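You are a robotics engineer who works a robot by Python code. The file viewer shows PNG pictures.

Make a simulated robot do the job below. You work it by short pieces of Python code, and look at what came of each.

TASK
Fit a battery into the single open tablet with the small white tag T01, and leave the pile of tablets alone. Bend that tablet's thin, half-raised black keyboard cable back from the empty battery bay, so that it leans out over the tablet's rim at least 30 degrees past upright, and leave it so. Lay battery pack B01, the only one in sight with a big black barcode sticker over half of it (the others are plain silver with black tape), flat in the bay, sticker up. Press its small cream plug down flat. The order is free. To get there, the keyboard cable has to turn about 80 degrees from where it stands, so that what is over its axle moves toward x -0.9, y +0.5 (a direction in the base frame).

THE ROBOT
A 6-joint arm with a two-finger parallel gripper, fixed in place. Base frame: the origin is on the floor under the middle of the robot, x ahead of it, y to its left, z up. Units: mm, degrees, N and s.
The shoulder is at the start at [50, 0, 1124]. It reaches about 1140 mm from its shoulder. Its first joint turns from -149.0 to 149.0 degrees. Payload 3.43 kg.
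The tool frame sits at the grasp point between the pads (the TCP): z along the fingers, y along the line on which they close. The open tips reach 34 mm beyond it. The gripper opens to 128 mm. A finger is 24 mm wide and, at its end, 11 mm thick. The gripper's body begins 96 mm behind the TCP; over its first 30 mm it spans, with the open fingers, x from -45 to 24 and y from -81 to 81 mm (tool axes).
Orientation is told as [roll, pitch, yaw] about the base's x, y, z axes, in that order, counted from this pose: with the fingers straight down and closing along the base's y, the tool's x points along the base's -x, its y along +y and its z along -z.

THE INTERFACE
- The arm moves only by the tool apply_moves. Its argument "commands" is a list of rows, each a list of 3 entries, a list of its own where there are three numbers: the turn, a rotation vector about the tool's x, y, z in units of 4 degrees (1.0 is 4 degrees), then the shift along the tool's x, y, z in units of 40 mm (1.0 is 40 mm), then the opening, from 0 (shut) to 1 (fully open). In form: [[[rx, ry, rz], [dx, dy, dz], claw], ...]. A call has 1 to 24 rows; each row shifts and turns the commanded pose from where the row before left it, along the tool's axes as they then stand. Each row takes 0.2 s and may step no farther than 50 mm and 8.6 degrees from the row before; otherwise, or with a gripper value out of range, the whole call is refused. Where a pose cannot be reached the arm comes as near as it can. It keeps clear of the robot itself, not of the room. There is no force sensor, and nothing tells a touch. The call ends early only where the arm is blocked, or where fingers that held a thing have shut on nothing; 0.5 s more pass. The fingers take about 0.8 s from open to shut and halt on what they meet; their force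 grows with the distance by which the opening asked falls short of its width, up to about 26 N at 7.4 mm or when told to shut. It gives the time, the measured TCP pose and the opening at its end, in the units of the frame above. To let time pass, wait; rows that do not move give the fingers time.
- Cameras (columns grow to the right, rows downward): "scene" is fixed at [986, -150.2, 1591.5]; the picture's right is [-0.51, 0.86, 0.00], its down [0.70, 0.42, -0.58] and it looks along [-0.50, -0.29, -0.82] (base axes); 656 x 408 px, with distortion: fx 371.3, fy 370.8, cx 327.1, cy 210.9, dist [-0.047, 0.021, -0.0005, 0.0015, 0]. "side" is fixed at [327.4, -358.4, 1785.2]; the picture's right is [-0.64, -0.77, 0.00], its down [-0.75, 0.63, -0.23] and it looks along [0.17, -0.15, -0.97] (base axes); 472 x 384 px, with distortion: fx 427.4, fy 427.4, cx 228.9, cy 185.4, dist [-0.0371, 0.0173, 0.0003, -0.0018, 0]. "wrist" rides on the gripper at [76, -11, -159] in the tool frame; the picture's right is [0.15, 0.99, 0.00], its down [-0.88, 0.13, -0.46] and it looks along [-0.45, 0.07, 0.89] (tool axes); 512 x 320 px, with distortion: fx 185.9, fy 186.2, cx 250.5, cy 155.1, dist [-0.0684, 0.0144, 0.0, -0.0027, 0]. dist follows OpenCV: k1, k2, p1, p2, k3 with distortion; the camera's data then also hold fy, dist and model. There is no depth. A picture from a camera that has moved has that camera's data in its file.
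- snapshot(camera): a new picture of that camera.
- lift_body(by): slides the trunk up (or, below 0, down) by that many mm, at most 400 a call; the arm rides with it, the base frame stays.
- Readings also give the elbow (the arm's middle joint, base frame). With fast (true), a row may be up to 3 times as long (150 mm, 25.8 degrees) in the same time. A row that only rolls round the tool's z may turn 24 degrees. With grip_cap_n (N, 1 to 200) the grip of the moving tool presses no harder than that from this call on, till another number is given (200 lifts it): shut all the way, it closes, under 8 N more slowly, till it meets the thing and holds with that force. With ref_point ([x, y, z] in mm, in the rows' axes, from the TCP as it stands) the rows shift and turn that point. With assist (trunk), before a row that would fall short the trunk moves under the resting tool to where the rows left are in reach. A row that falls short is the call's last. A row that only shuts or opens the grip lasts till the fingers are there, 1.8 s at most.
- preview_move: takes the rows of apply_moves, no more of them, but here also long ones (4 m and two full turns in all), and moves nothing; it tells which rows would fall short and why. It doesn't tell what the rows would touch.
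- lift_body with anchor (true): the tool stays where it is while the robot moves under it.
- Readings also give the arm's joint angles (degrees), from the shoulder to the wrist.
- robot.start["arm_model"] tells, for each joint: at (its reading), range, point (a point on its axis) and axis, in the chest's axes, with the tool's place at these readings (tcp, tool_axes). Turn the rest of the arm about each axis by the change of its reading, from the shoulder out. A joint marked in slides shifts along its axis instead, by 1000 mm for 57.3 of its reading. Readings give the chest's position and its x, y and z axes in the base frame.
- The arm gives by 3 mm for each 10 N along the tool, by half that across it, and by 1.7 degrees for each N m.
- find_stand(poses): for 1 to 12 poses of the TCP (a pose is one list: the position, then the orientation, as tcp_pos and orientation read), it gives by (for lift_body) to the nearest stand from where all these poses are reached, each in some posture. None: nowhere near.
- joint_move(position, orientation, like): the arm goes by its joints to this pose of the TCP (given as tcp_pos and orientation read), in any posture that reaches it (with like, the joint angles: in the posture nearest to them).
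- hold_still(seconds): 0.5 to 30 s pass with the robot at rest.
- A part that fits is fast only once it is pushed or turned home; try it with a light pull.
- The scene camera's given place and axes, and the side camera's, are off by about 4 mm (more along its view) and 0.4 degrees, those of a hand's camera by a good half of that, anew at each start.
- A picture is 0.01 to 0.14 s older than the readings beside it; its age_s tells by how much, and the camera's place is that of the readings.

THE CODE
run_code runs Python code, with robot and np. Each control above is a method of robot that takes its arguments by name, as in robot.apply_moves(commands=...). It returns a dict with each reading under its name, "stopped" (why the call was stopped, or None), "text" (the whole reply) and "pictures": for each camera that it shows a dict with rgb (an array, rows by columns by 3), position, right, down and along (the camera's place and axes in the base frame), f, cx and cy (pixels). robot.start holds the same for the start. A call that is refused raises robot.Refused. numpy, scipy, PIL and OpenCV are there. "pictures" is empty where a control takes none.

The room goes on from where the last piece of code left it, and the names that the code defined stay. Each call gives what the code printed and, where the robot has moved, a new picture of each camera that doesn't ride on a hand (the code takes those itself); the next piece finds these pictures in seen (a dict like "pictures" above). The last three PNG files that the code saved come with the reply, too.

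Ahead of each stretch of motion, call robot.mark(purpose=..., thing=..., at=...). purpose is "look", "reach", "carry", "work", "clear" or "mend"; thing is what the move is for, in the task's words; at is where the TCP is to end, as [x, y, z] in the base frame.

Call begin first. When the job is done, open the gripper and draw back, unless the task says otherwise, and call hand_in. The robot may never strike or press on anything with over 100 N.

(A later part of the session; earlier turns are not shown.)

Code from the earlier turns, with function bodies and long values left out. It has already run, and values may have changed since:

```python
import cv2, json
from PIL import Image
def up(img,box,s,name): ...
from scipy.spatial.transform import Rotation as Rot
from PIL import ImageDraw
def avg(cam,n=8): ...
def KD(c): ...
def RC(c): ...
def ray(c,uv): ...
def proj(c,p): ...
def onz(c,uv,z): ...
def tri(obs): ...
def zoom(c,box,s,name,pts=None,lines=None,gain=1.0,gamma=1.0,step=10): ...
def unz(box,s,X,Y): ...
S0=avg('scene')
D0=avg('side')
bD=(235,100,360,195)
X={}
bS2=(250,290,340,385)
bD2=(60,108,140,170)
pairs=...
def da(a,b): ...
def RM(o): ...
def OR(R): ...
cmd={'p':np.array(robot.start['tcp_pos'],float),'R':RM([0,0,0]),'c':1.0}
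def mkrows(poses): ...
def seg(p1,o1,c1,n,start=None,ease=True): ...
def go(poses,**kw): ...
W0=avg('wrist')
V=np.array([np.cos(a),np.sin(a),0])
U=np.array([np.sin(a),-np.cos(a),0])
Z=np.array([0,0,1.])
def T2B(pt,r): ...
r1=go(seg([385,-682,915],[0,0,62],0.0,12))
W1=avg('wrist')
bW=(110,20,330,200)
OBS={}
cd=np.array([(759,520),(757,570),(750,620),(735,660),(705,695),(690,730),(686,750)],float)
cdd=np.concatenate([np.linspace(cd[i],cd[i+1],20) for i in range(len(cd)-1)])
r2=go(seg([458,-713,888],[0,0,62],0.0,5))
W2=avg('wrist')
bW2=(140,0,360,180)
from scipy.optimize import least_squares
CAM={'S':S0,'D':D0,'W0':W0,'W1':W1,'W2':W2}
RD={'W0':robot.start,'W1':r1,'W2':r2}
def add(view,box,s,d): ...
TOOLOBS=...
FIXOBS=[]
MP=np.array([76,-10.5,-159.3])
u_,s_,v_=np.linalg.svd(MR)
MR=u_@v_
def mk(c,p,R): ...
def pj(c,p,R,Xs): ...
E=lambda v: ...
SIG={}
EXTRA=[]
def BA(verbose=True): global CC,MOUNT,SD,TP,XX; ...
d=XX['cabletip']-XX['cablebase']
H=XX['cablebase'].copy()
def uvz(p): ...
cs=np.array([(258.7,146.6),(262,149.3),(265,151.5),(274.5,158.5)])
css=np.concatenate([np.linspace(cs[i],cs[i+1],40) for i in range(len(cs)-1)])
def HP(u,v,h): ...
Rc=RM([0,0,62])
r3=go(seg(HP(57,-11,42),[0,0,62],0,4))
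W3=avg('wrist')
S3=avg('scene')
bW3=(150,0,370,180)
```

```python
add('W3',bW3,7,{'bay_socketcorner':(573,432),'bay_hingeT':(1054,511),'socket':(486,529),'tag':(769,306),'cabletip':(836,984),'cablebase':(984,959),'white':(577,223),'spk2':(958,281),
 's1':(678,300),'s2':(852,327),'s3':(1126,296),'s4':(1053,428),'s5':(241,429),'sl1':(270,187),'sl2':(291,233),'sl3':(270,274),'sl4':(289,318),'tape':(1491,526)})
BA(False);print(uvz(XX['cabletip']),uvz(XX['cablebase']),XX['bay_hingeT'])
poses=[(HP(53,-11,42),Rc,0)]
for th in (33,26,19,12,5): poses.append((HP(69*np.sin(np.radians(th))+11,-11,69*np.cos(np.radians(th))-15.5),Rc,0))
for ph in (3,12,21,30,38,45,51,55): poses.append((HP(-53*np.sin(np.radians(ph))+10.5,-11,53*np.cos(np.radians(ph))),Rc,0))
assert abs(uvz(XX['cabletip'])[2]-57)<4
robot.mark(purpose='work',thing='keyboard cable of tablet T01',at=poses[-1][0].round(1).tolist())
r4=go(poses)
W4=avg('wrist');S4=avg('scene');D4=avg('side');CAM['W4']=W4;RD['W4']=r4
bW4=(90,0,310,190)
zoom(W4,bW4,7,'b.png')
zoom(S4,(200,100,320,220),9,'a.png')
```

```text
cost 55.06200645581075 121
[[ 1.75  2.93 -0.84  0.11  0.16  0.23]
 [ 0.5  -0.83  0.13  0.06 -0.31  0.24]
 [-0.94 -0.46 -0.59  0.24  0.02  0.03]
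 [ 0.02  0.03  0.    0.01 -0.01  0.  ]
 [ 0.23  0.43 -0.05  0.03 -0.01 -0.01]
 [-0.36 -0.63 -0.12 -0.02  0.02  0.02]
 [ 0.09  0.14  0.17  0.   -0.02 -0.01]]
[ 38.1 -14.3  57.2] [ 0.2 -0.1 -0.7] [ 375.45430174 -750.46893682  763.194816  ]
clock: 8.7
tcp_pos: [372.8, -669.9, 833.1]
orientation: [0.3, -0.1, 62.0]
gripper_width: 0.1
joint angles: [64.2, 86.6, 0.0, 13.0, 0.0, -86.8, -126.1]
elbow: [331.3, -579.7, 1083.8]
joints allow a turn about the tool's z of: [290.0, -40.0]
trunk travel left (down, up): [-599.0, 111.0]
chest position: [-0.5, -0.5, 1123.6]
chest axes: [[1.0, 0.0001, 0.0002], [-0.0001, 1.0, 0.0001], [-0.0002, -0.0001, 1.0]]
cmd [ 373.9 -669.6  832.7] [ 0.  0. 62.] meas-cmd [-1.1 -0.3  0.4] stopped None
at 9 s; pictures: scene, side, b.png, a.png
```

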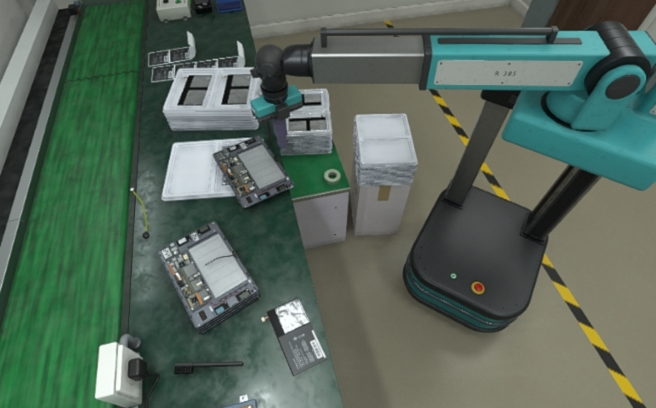

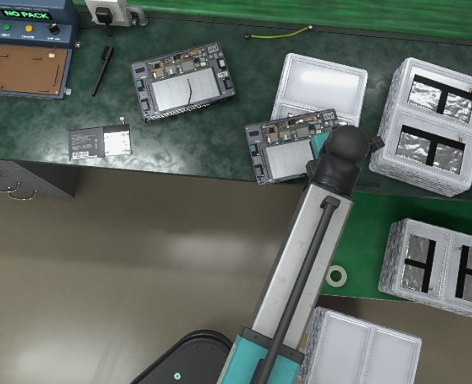

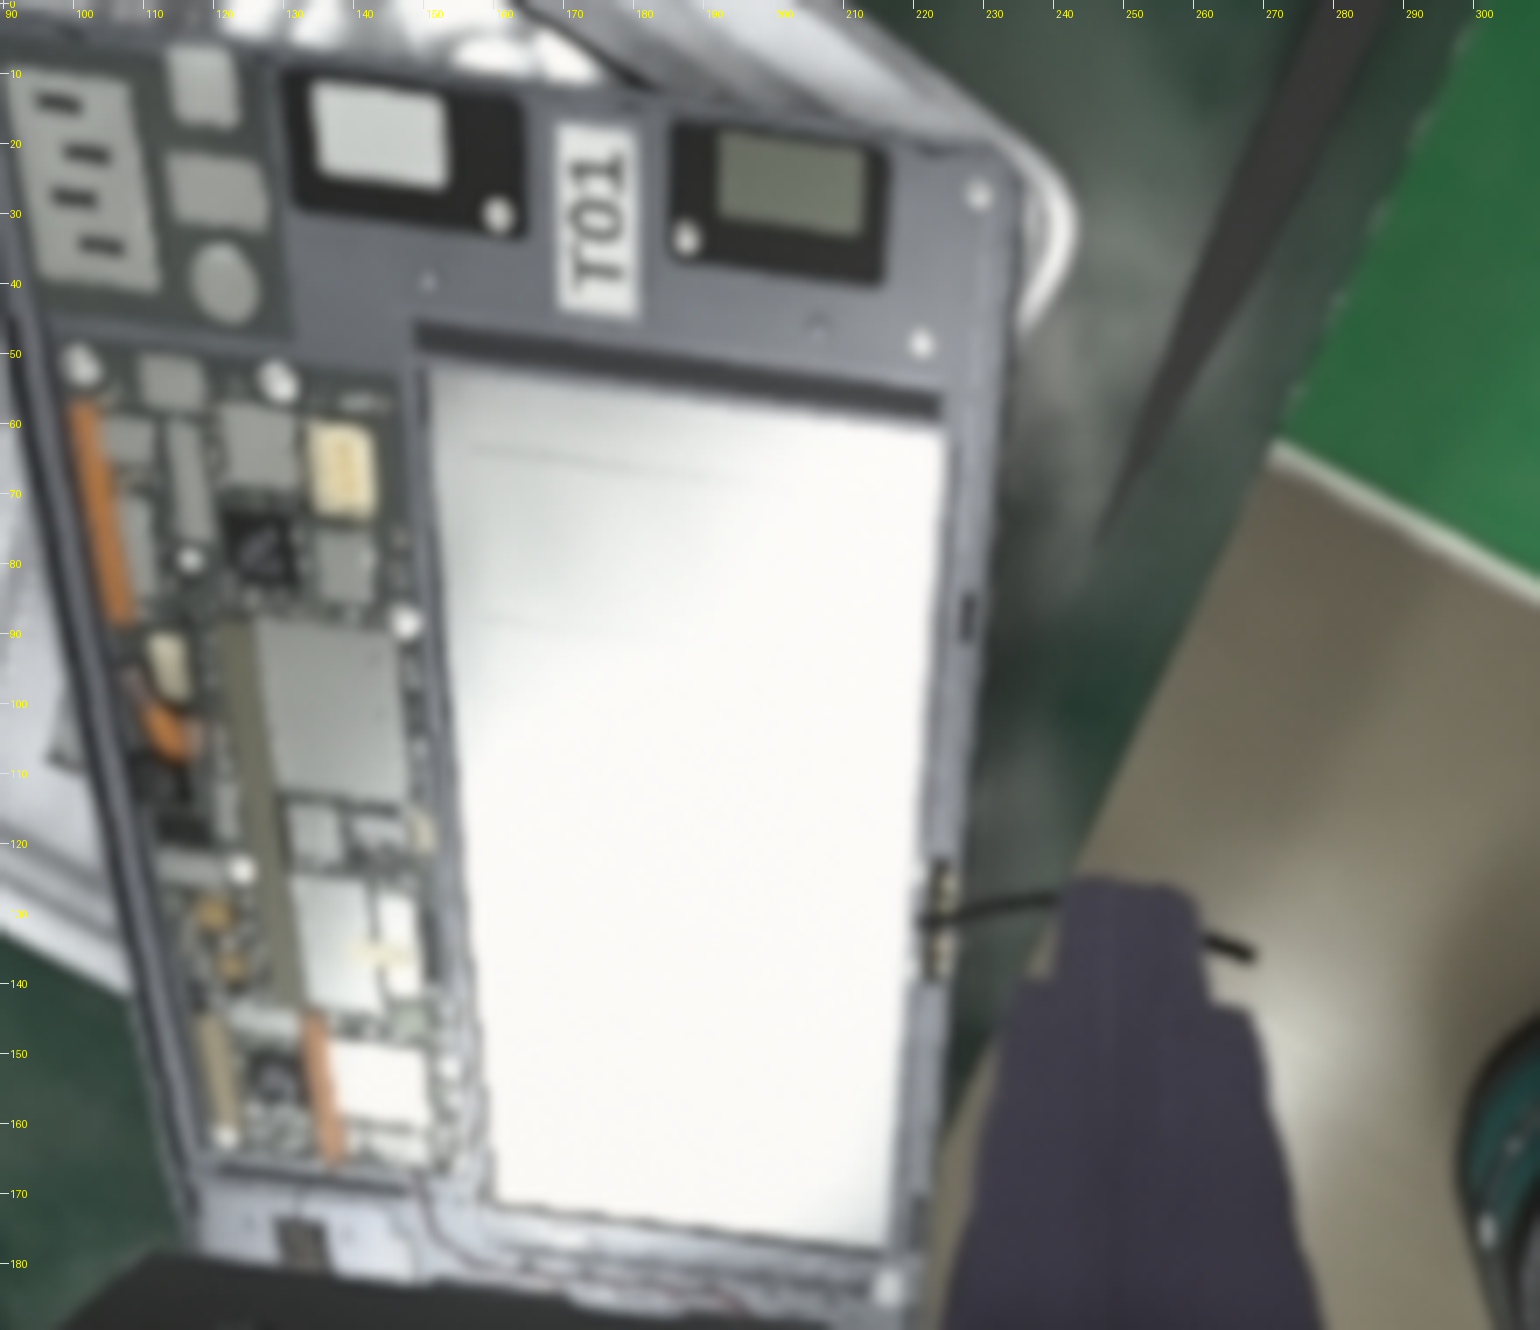

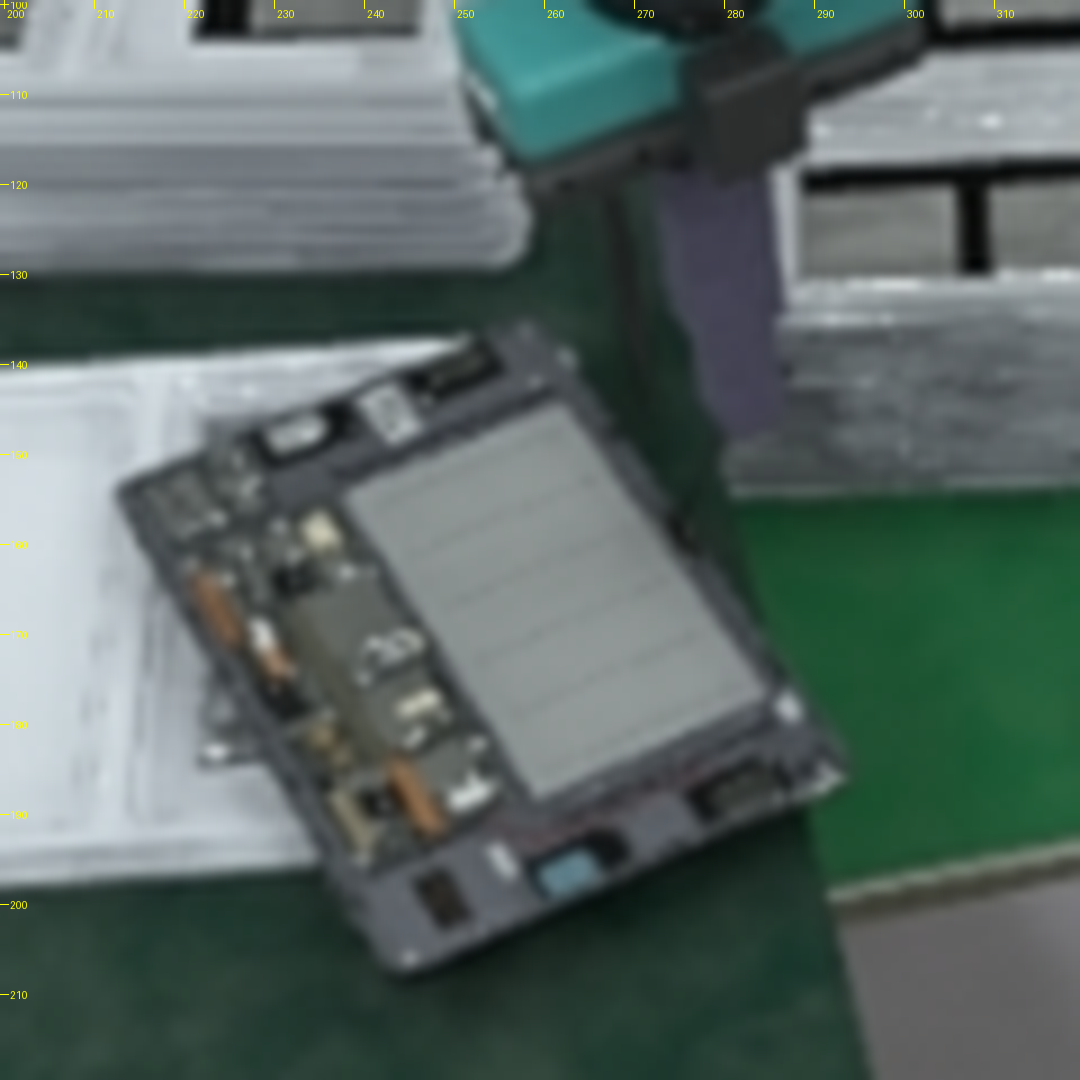

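```python
add('W4',bW4,7,{'bay_socketcorner':(426,365),'bay_hingeT':(946,428),'socket':(343,470),'tag':(598,219),'cablebase':(940,922),'white':(380,135),'spk2':(791,184),'bay_boardL':(495,1200),'bay_hingeL':(886,1247),
 's1':(499,215),'s2':(686,239),'s3':(979,194),'s4':(922,343),'s5':(82,364),'sl1':(58,103),'sl2':(87,154),'sl3':(74,198),'sl4':(101,246)})
SIG['bay_hingeL']=SIG['bay_boardL']=0.7
BA(False)
def cabang(c,uv):
    o,d=ray(c,uv);t=((H+V*-14.5)-o)@V/(d@V);p=o+d*t;q=uvz(p)
    ths=np.arange(-100,40,.5);Q=H+V*-14.5+69*(np.outer(np.sin(np.radians(ths)),U)+np.outer(np.cos(np.radians(ths)),Z))
    e=np.linalg.norm(proj(c,Q)-uv,axis=1);print('plane',q,'circle',ths[e.argmin()],e.min())
cabang(CC['W4'],unz(bW4,7,1254,958))
tg=HP(-5,5,75)
robot.mark(purpose='clear',thing='keyboard cable of tablet T01',at=tg.round(1).tolist())
poses=[(HP(-29,-11,37),Rc,0),(HP(-22,-10,49),Rc,0),(HP(-13,-4,63),Rc,0),(tg,Rc,0)]
r5=go(poses)
W5=avg('wrist');S5=avg('scene');CAM['W5']=W5;RD['W5']=r5
bW5=(110,0,330,170)
zoom(W5,bW5,7,'b.png')
```

```text
cost 57.789401839862556 157
[[ 2.06  3.65 -0.78  0.1   0.16  0.29]
 [-0.08 -0.18  0.68  0.06 -0.31  0.31]
 [-0.98 -0.47 -0.61  0.23  0.02  0.02]
 [ 0.01  0.03  0.    0.01 -0.    0.  ]
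 [ 0.14  0.43 -0.15  0.03  0.01 -0.  ]
 [-0.39 -0.66 -0.12 -0.03  0.02  0.04]
 [ 0.03  0.12  0.14  0.01 -0.02 -0.  ]
 [ 0.19  0.05  0.14 -0.   -0.02 -0.03]]
plane [-53.2 -14.5  33.7] circle -51.5 3.69096905603543
clock: 9.9
tcp_pos: [405.4, -669.7, 878.4]
orientation: [0.1, -0.1, 61.8]
gripper_width: 0.1
joint angles: [61.9, 90.1, 0.0, 13.6, -0.1, -90.3, -123.8]
elbow: [360.3, -582.5, 1126.1]
joints allow a turn about the tool's z of: [290.0, -40.0]
trunk travel left (down, up): [-599.0, 111.0]
chest position: [-0.5, -0.5, 1123.6]
chest axes: [[1.0, 0.0001, 0.0002], [-0.0001, 1.0, 0.0001], [-0.0002, -0.0001, 1.0]]
cmd [ 406.1 -668.5  877.3] [ 0.  0. 62.] meas-cmd [-0.7 -1.2  1.1] stopped None
at 10 s; pictures: scene, side, b.png
```

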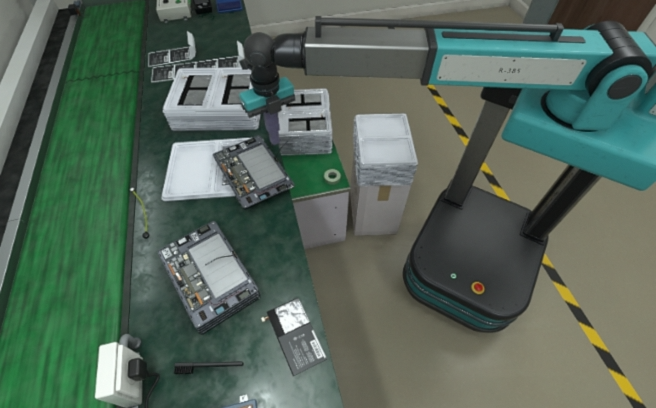

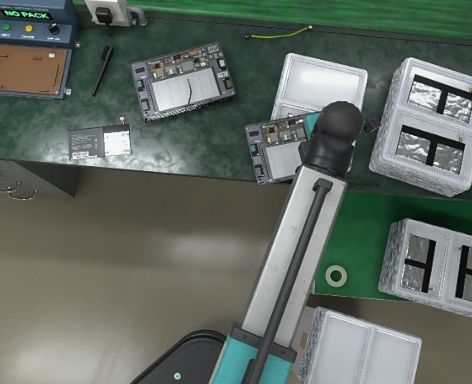

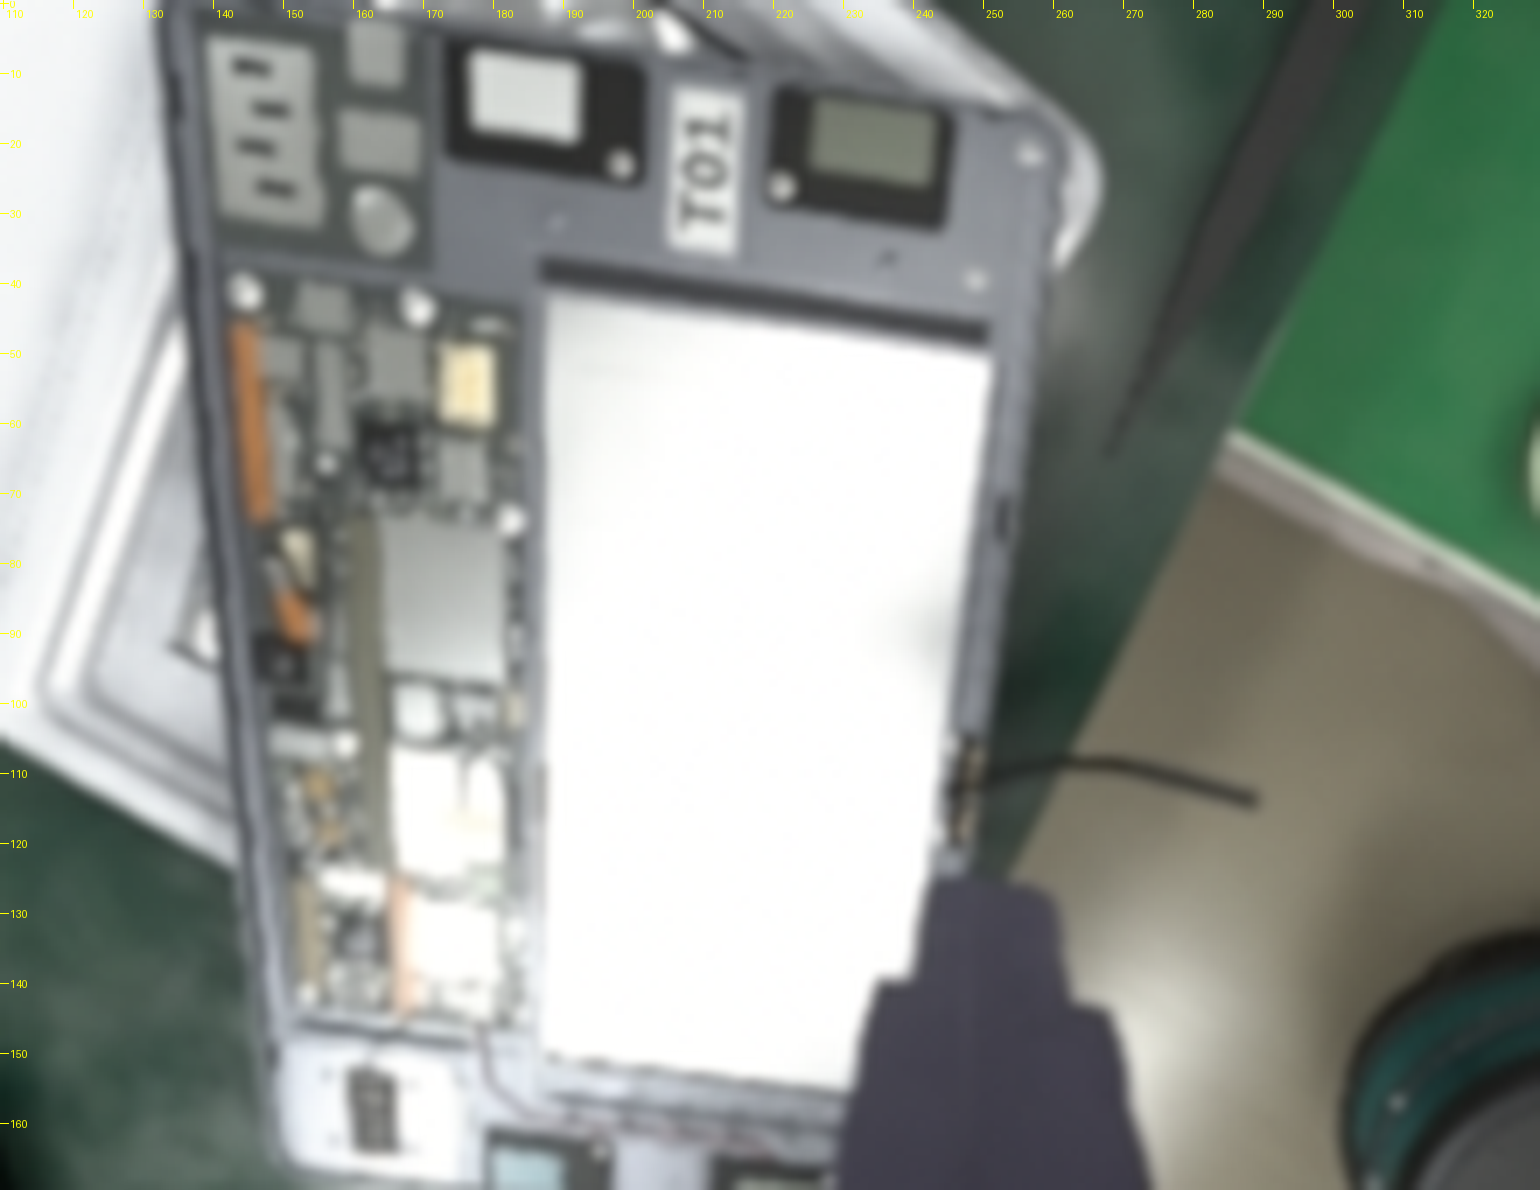

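```python
add('W5',bW5,7,{'bay_socketcorner':(546,294),'bay_hingeT':(993,354),'socket':(468,384),'tag':(706,170),'cablebase':(967,792),'white':(525,96),'spk2':(873,142),'bay_boardL':(546,1051),'darkrect':(374,1110),
 's1':(621,164),'s2':(782,188),'s3':(1029,154),'s4':(975,279),'s5':(246,292),'sl1':(252,67),'sl2':(271,109),'sl3':(256,147),'sl4':(276,188)})
BA()
cabang(CC['W5'],unz(bW5,7,1258,801))
def ortho(c,O,A,B,ra,rb,s,name=None,gamma=1,marks=None,step=10):
    aa=np.arange(ra[0],ra[1],1/s);bb=np.arange(rb[0],rb[1],1/s);ga,gb=np.meshgrid(aa,bb)
    Q=O+ga.reshape(-1,1)*A+gb.reshape(-1,1)*B
    uv=pj(c,c['position'],RC(c),Q).reshape(len(bb),len(aa),2).astype(np.float32)
    im=cv2.remap(c['rgb'],uv[...,0],uv[...,1],cv2.INTER_LANCZOS4)
    I=Image.fromarray((255*(im/255.)**gamma).astype(np.uint8));d=ImageDraw.Draw(I)
    for x in range(int(np.ceil(ra[0]/step))*step,int(ra[1]),step): X_=(x-ra[0])*s;d.line([(X_,0),(X_,8)],fill='red');d.text((X_+2,8),str(x),fill='red')
    for y in range(int(np.ceil(rb[0]/step))*step,int(rb[1]),step): Y=(y-rb[0])*s;d.line([(0,Y),(8,Y)],fill='red');d.text((10,Y-5),str(y),fill='red')
    for L in (marks or []): d.line([((x-ra[0])*s,(y-rb[0])*s) for x,y in L],fill='red')
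    if name: I.save(name)
    return I,im
def side_by(Is,name):
    W=Image.new('RGB',(sum(i.width for i in Is),max(i.height for i in Is)));x=0
    for i in Is: W.paste(i,(x,0));x+=i.width
    W.save(name)
BC=np.mean([XX[k] for k in('bay_socketcorner','bay_hingeT','bay_hingeL','bay_boardL')],0);print(BC)
for k in XX: d=XX[k]-BC;print(k,np.round([-d@U,d@V,d[2]],1))
side_by([ortho(CC[k],BC,-U,V,(-70,55),(-100,100),6)[0] for k in('W4','W3')],'a.png')
side_by([ortho(CC[k],BC,-U,V,(-70,55),(-100,100),6)[0] for k in('S','D')],'b.png')
```

```text
cost 64.42768588012953 193
[[ 2.03  3.57 -0.77  0.1   0.16  0.28]
 [-0.16 -0.34  0.59  0.06 -0.31  0.31]
 [-0.9  -0.51 -0.57  0.26  0.02  0.03]
 [ 0.01  0.03  0.    0.01 -0.    0.  ]
 [ 0.15  0.29 -0.13  0.02  0.   -0.01]
 [-0.42 -0.78 -0.11 -0.03  0.02  0.03]
 [ 0.    0.01  0.19  0.   -0.02 -0.  ]
 [ 0.21 -0.09  0.26 -0.02 -0.02 -0.04]
 [ 0.04  0.52 -0.2   0.04  0.    0.02]]
bay_socketcorner [ 448.9 -788.6  762.3] [0.6 0.6 1.6] {'S': 0.7, 'D': 0.3, 'W1': 0.2, 'W2': 0.1, 'W3': 0.5, 'W4': 0.1, 'W5': 0.0}
bay_hingeT [ 375.  -750.7  762.4] [0.5 0.6 1.7] {'S': 0.1, 'D': 0.3, 'W1': 0.1, 'W2': 0.2, 'W3': 0.7, 'W4': 0.2, 'W5': 0.4}
bay_hingeL [ 448.8 -611.   763.8] [1.1 1.2 2.1] {'S': 0.2, 'D': 0.1, 'W4': 0.1}
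bay_boardL [ 522.6 -649.5  763.4] [1.1 1.  2. ] {'S': 0.2, 'D': 0.6, 'W1': 1.0, 'W4': 0.4, 'W5': 0.2}
socket [ 468.7 -779.9  765.9] [0.6 0.6 1.6] {'S': 0.4, 'D': 0.1, 'W1': 0.2, 'W2': 0.0, 'W3': 0.2, 'W4': 0.3, 'W5': 0.2}
tag [ 412.4 -795.6  765.8] [0.6 0.6 1.7] {'S': 0.1, 'D': 0.1, 'W1': 0.2, 'W2': 0.0, 'W3': 0.1, 'W4': 0.1, 'W5': 0.1}
blue [ 541.6 -623.4  765.2] [0.8 0.9 1.5] {'S': 0.5, 'D': 0.1, 'W1': 0.3, 'W2': 0.6}
cabletip [ 435.  -705.8  825.1] [0.6 0.7 1.7] {'S': 0.3, 'D': 0.5, 'W1': 0.2, 'W2': 0.1, 'W3': 0.2}
cablebase [ 408.  -675.2  767. ] [0.7 0.9 2.2] {'S': 0.4, 'D': 0.4, 'W1': 0.4, 'W2': 0.4, 'W3': 0.4, 'W4': 0.1, 'W5': 0.4}
white [ 437.1 -816.6  766.8] [0.6 0.6 1.7] {'S': 0.2, 'D': 0.1, 'W1': 0.2, 'W2': 0.2, 'W3': 0.1, 'W4': 0.1, 'W5': 0.0}
darkrect [ 569.5 -650.3  764.7] [0.8 0.8 1.5] {'S': 0.2, 'D': 0.1, 'W1': 0.1, 'W2': 0.3, 'W5': 0.1}
spk [ 487.1 -594.7  765.7] [0.8 0.9 1.6] {'S': 0.5, 'D': 0.2, 'W1': 0.2}
spk2 [ 382.9 -789.3  765.5] [0.5 0.6 1.7] {'S': 0.5, 'D': 0.3, 'W1': 0.2, 'W2': 0.2, 'W3': 0.2, 'W4': 0.3, 'W5': 0.0}
s1 [ 426.  -801.4  766.5] [0.6 0.6 1.8] {'W2': 0.1, 'W1': 0.2, 'W3': 0.1, 'W4': 0.1, 'W5': 0.1}
s2 [ 400.8 -788.3  766.6] [0.5 0.6 1.8] {'W2': 0.2, 'W1': 0.2, 'W3': 0.2, 'W4': 0.1, 'W5': 0.1}
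s3 [ 357.5 -778.5  765.8] [0.6 0.6 1.8] {'W2': 0.2, 'W1': 0.1, 'W3': 0.1, 'W4': 0.2, 'W5': 0.2}
s4 [ 373.4 -763.2  764.7] [0.5 0.6 1.9] {'W2': 0.2, 'W1': 0.3, 'W3': 0.2, 'W4': 0.1, 'W5': 0.1}
s5 [ 500.9 -808.8  763.8] [0.9 0.7 1.9] {'W2': 0.1, 'W1': 0.1, 'W3': 0.2, 'W4': 0.2, 'W5': 0.1}
sl1 [ 479.8 -837.8  766.4] [0.8 0.7 1.8] {'W2': 0.1, 'W1': 0.0, 'W3': 0.1, 'W4': 0.0, 'W5': 0.1}
sl2 [ 479.7 -830.9  766.9] [0.8 0.7 1.8] {'W2': 0.1, 'W1': 0.2, 'W3': 0.2, 'W4': 0.1, 'W5': 0.1}
sl3 [ 485.3 -827.   766.7] [0.8 0.7 1.8] {'W2': 0.1, 'W1': 0.0, 'W3': 0.1, 'W4': 0.1, 'W5': 0.1}
sl4 [ 485.4 -820.3  766.7] [0.8 0.7 1.9] {'W2': 0.2, 'W1': 0.1, 'W3': 0.2, 'W4': 0.1, 'W5': 0.1}
tape [ 127.3 -639.3  429. ] [1.7 1.4 3.5] {'W2': 0.0, 'W1': 0.4, 'W0': 0.2, 'S': 0.3, 'D': 0.4, 'W3': 0.5}
knob [ 798.5 -824.   751.6] [2.1 1.6 2.5] {'W1': 0.3, 'S': 0.5, 'D': 0.2}
cart2 [ 131.6 -552.   409.8] [ 3.8  4.  19.5] {'W0': 0.0, 'D': 0.0}
plane [-54.1 -14.5  31.2] circle -49.0 2.8200840542136034
[ 448.82139126 -699.93904102  762.98346861]
bay_socketcorner [-41.7 -78.3  -0.6]
bay_hingeT [ 41.3 -79.4  -0.6]
bay_hingeL [41.8 78.5  0.8]
bay_boardL [-41.4  79.2   0.5]
socket [-55.1 -61.3   2.9]
tag [ -12.8 -101.6    2.8]
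blue [-46.  111.1   2.2]
cabletip [  9.4 -11.7  62.1]
cablebase [47.7  2.7  4. ]
white [ -44.4 -108.5    3.8]
darkrect [-83.2 100.5   1.7]
spk [ 15.6 110.9   2.8]
spk2 [  16.2 -109.9    2.5]
s1 [ -27.4 -100.3    3.5]
s2 [   0.9 -100.6    3.6]
s3 [  43.7 -112.2    2.8]
s4 [ 36.9 -91.3   1.7]
s5 [-97.1 -71.7   0.9]
sl1 [ -92.  -107.1    3.4]
sl2 [ -88.7 -101.1    3.9]
sl3 [-91.9 -95.1   3.8]
sl4 [-88.8 -89.1   3.7]
tape [ 312.3  -97.4 -334. ]
knob [-367.    54.6  -11.4]
cart2 [ 349.6  -18.3 -353.2]
at 10 s; pictures: a.png, b.png
```

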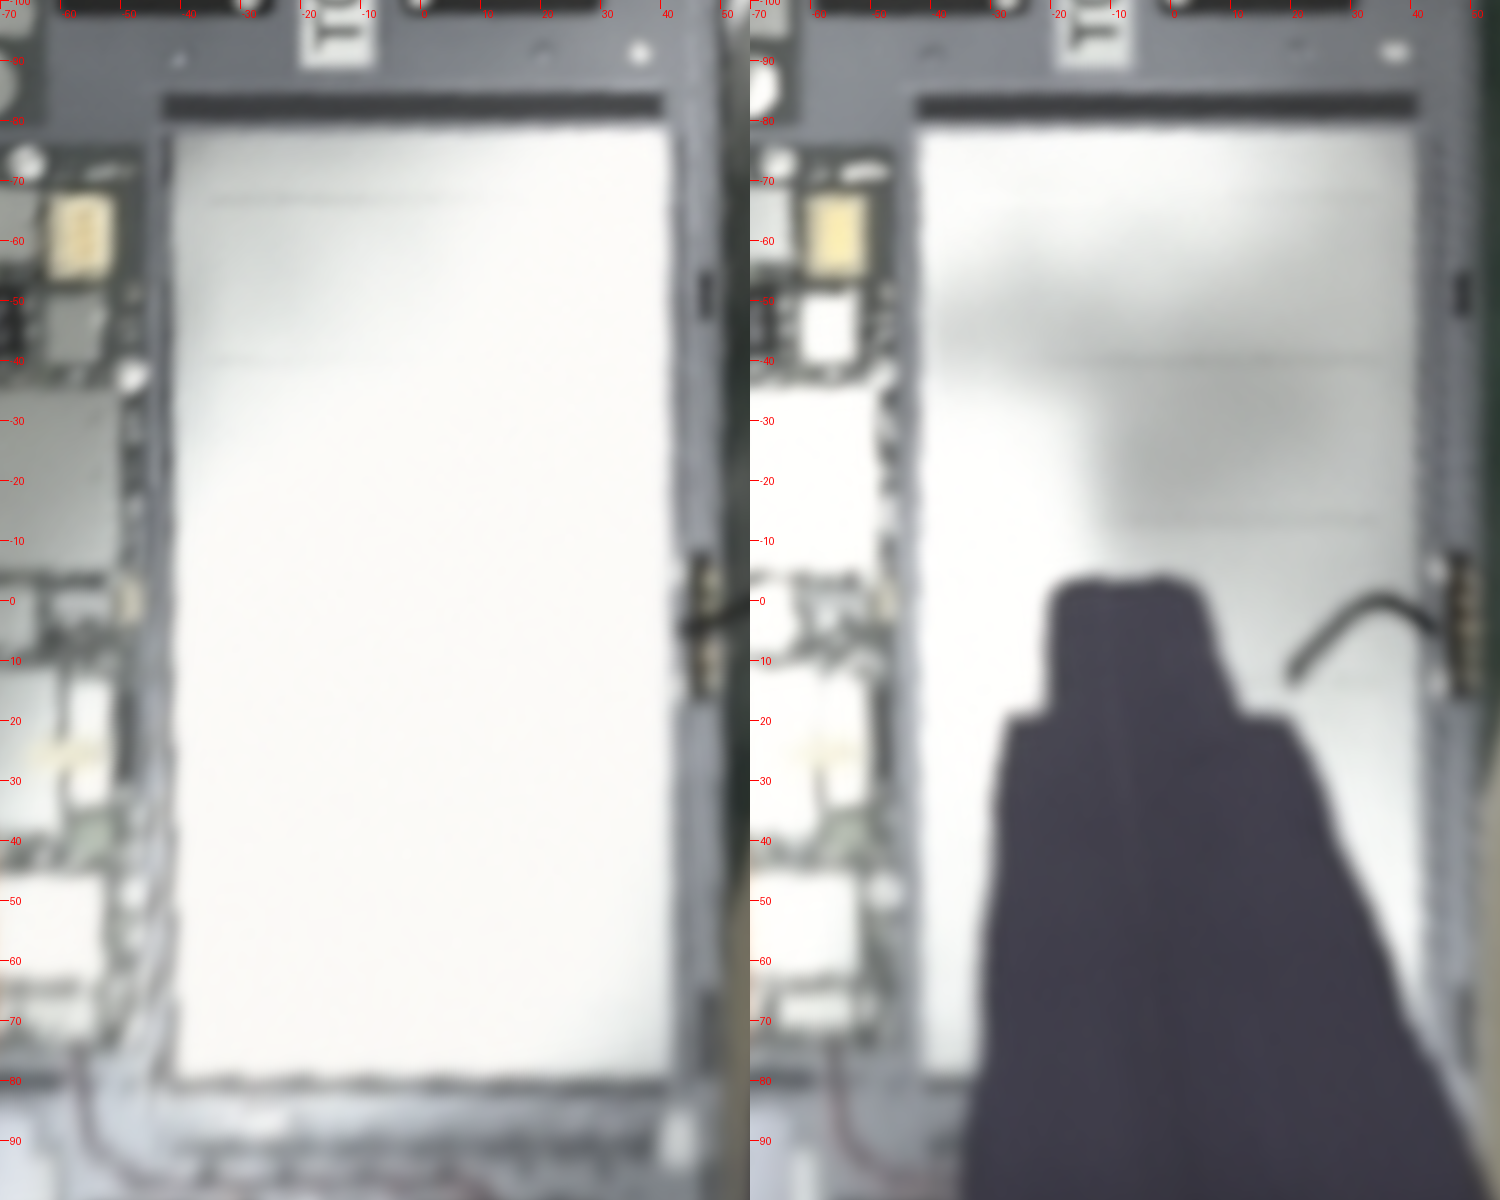

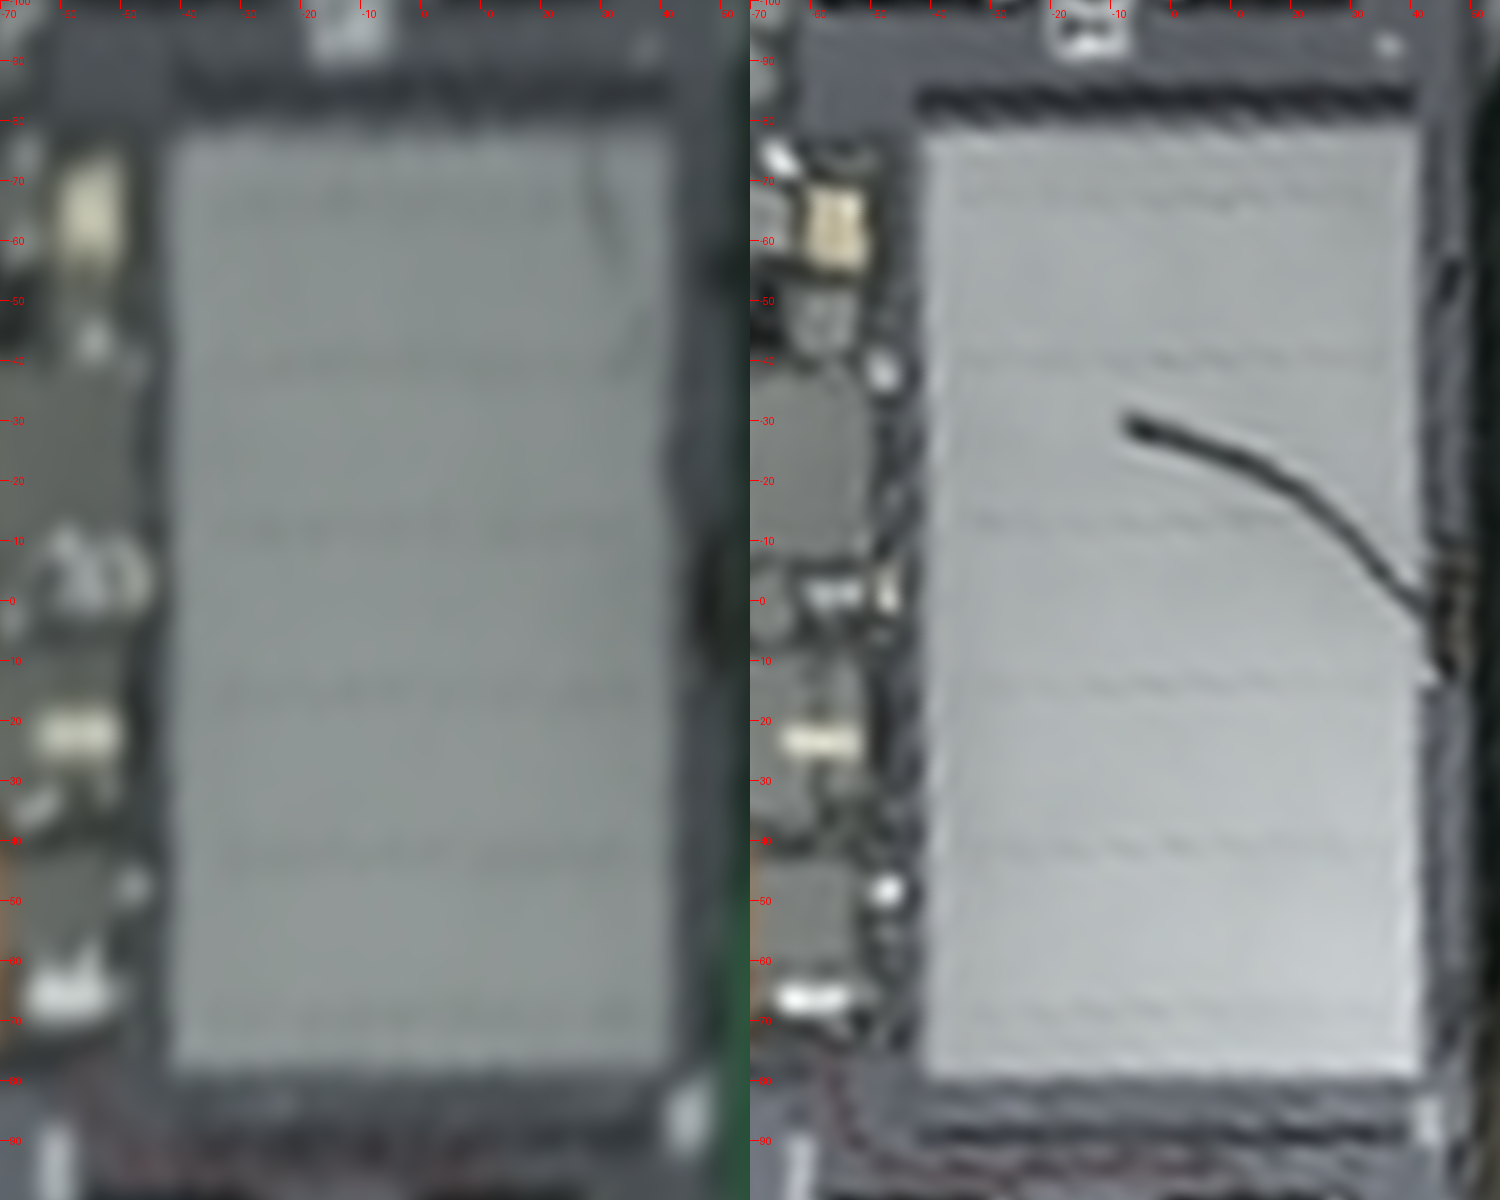

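```python
for k,(a,b) in pairs.items():
    p,e=tri([(CC['S'],unz(bS2,10,*a)),(CC['D'],unz(bD2,14,*b))]);X[k]=p;print(k,p.round(1),e)
Bc=np.mean([X[k] for k in('b_plugc','b_2','b_3','b_4')],0);print(Bc);da('b_plugc','b_4');da('b_2','b_3');da('b_plugc','b_2');da('b_4','b_3')
for k,a,b in(('pilecabletip',(442,439),(553,237)),('pilehinge',(680,358),(556,342)),('pilecornerL',(865,645),(380,398)),('pilecornerT',(512,92),(742,290)),('pileblue',(560,803),(358,257))):
    p,e=tri([(CC['S'],unz((150,210),8,*a)),(CC['D'],unz((50,20),4,*b))]);
    dd=Bc-cmd['p'];dd[2]=0;dd/=np.linalg.norm(dd);print(k,p.round(1),e,np.cross(dd,p-cmd['p'])[2])
```

```text
b_plugc [ 800.6 -424.2  746. ] [0.1, 0.1]
b_2 [ 732.5 -380.8  744.2] [0.3, 0.3]
b_3 [ 818.4 -248.9  744.4] [0.8, 0.8]
b_4 [ 886.  -292.5  744.9] [0.4, 0.4]
plug [ 820.8 -418.9  753.7] [0.1, 0.1]
lead0 [ 809.1 -412.9  746.1] [0.6, 0.6]
logo [ 818.3 -333.   747.4] [0.2, 0.2]
silv [ 821.3 -359.4  747.2] [1.1, 1.1]
lab [ 813.5 -280.1  746.5] [0.3, 0.3]
[ 809.36732001 -336.59088742  744.8939958 ]
b_plugc b_4 157.0 57.0
b_2 b_3 157.5 56.9
b_plugc b_2 80.8 147.5
b_4 b_3 80.4 147.2
pilecabletip [ 788.6 -614.3  774.6] [0.5, 0.5] -201.22538693898449
pilehinge [ 729.3 -569.2  776.1] [0.2, 0.2] -128.6962271229969
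pilecornerL [ 773.9 -462.8  770.3] [1.7, 1.7] -74.89472231640408
pilecornerT [ 680.5 -681.6  776.3] [1.7, 1.7] -184.4836051312201
pileblue [ 858.8 -509.2  772.5] [0.3, 0.3] -164.67591536103095
at 10 s; pictures: none, as the robot has not moved
```

```python
def UV(a): a=np.radians(a);return np.array([np.sin(a),-np.cos(a),0]),np.array([np.cos(a),np.sin(a),0])
Ub,Vb=UV(57.1)
G=Bc-21*Vb
robot.mark(purpose='reach',thing='battery pack B01',at=[round(G[0],1),round(G[1],1),778])
p0=cmd['p'].copy()
poses=seg([G[0],G[1],845],[0,0,57.1],0.8,14)
poses=[(p+Z*18*np.sin(np.pi*(i+1)/14),R,c) for i,(p,R,c) in enumerate(poses)]
r6=go(poses)
W6=avg('wrist');S6=avg('scene');D6=avg('side');CAM['W6']=W6;RD['W6']=r6
zoom(W6,(0,0,512,320),3,'a.png',step=50)
bW6=(160,40,340,200)
zoom(W6,bW6,8,'b.png')
zoom(D6,(235,100,360,225),9,'c.png',gamma=.7)
```

```text
clock: 13.2
tcp_pos: [797.0, -353.0, 846.7]
orientation: [0.0, 0.0, 57.3]
gripper_width: 102.9
joint angles: [25.3, 87.9, 0.0, 17.6, 0.0, -87.9, -82.5]
elbow: [703.8, -310.2, 1099.4]
joints allow a turn about the tool's z of: [250.0, -90.0]
trunk travel left (down, up): [-599.0, 111.0]
chest position: [-0.5, -0.4, 1123.6]
chest axes: [[1.0, 0.0001, 0.0002], [-0.0001, 1.0, 0.0], [-0.0002, 0.0, 1.0]]
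cmd [ 798.  -354.2  845. ] [ 0.   0.  57.1] meas-cmd [-1.   1.2  1.7] stopped None
at 13 s; pictures: scene, side, a.png, b.png, c.png
```

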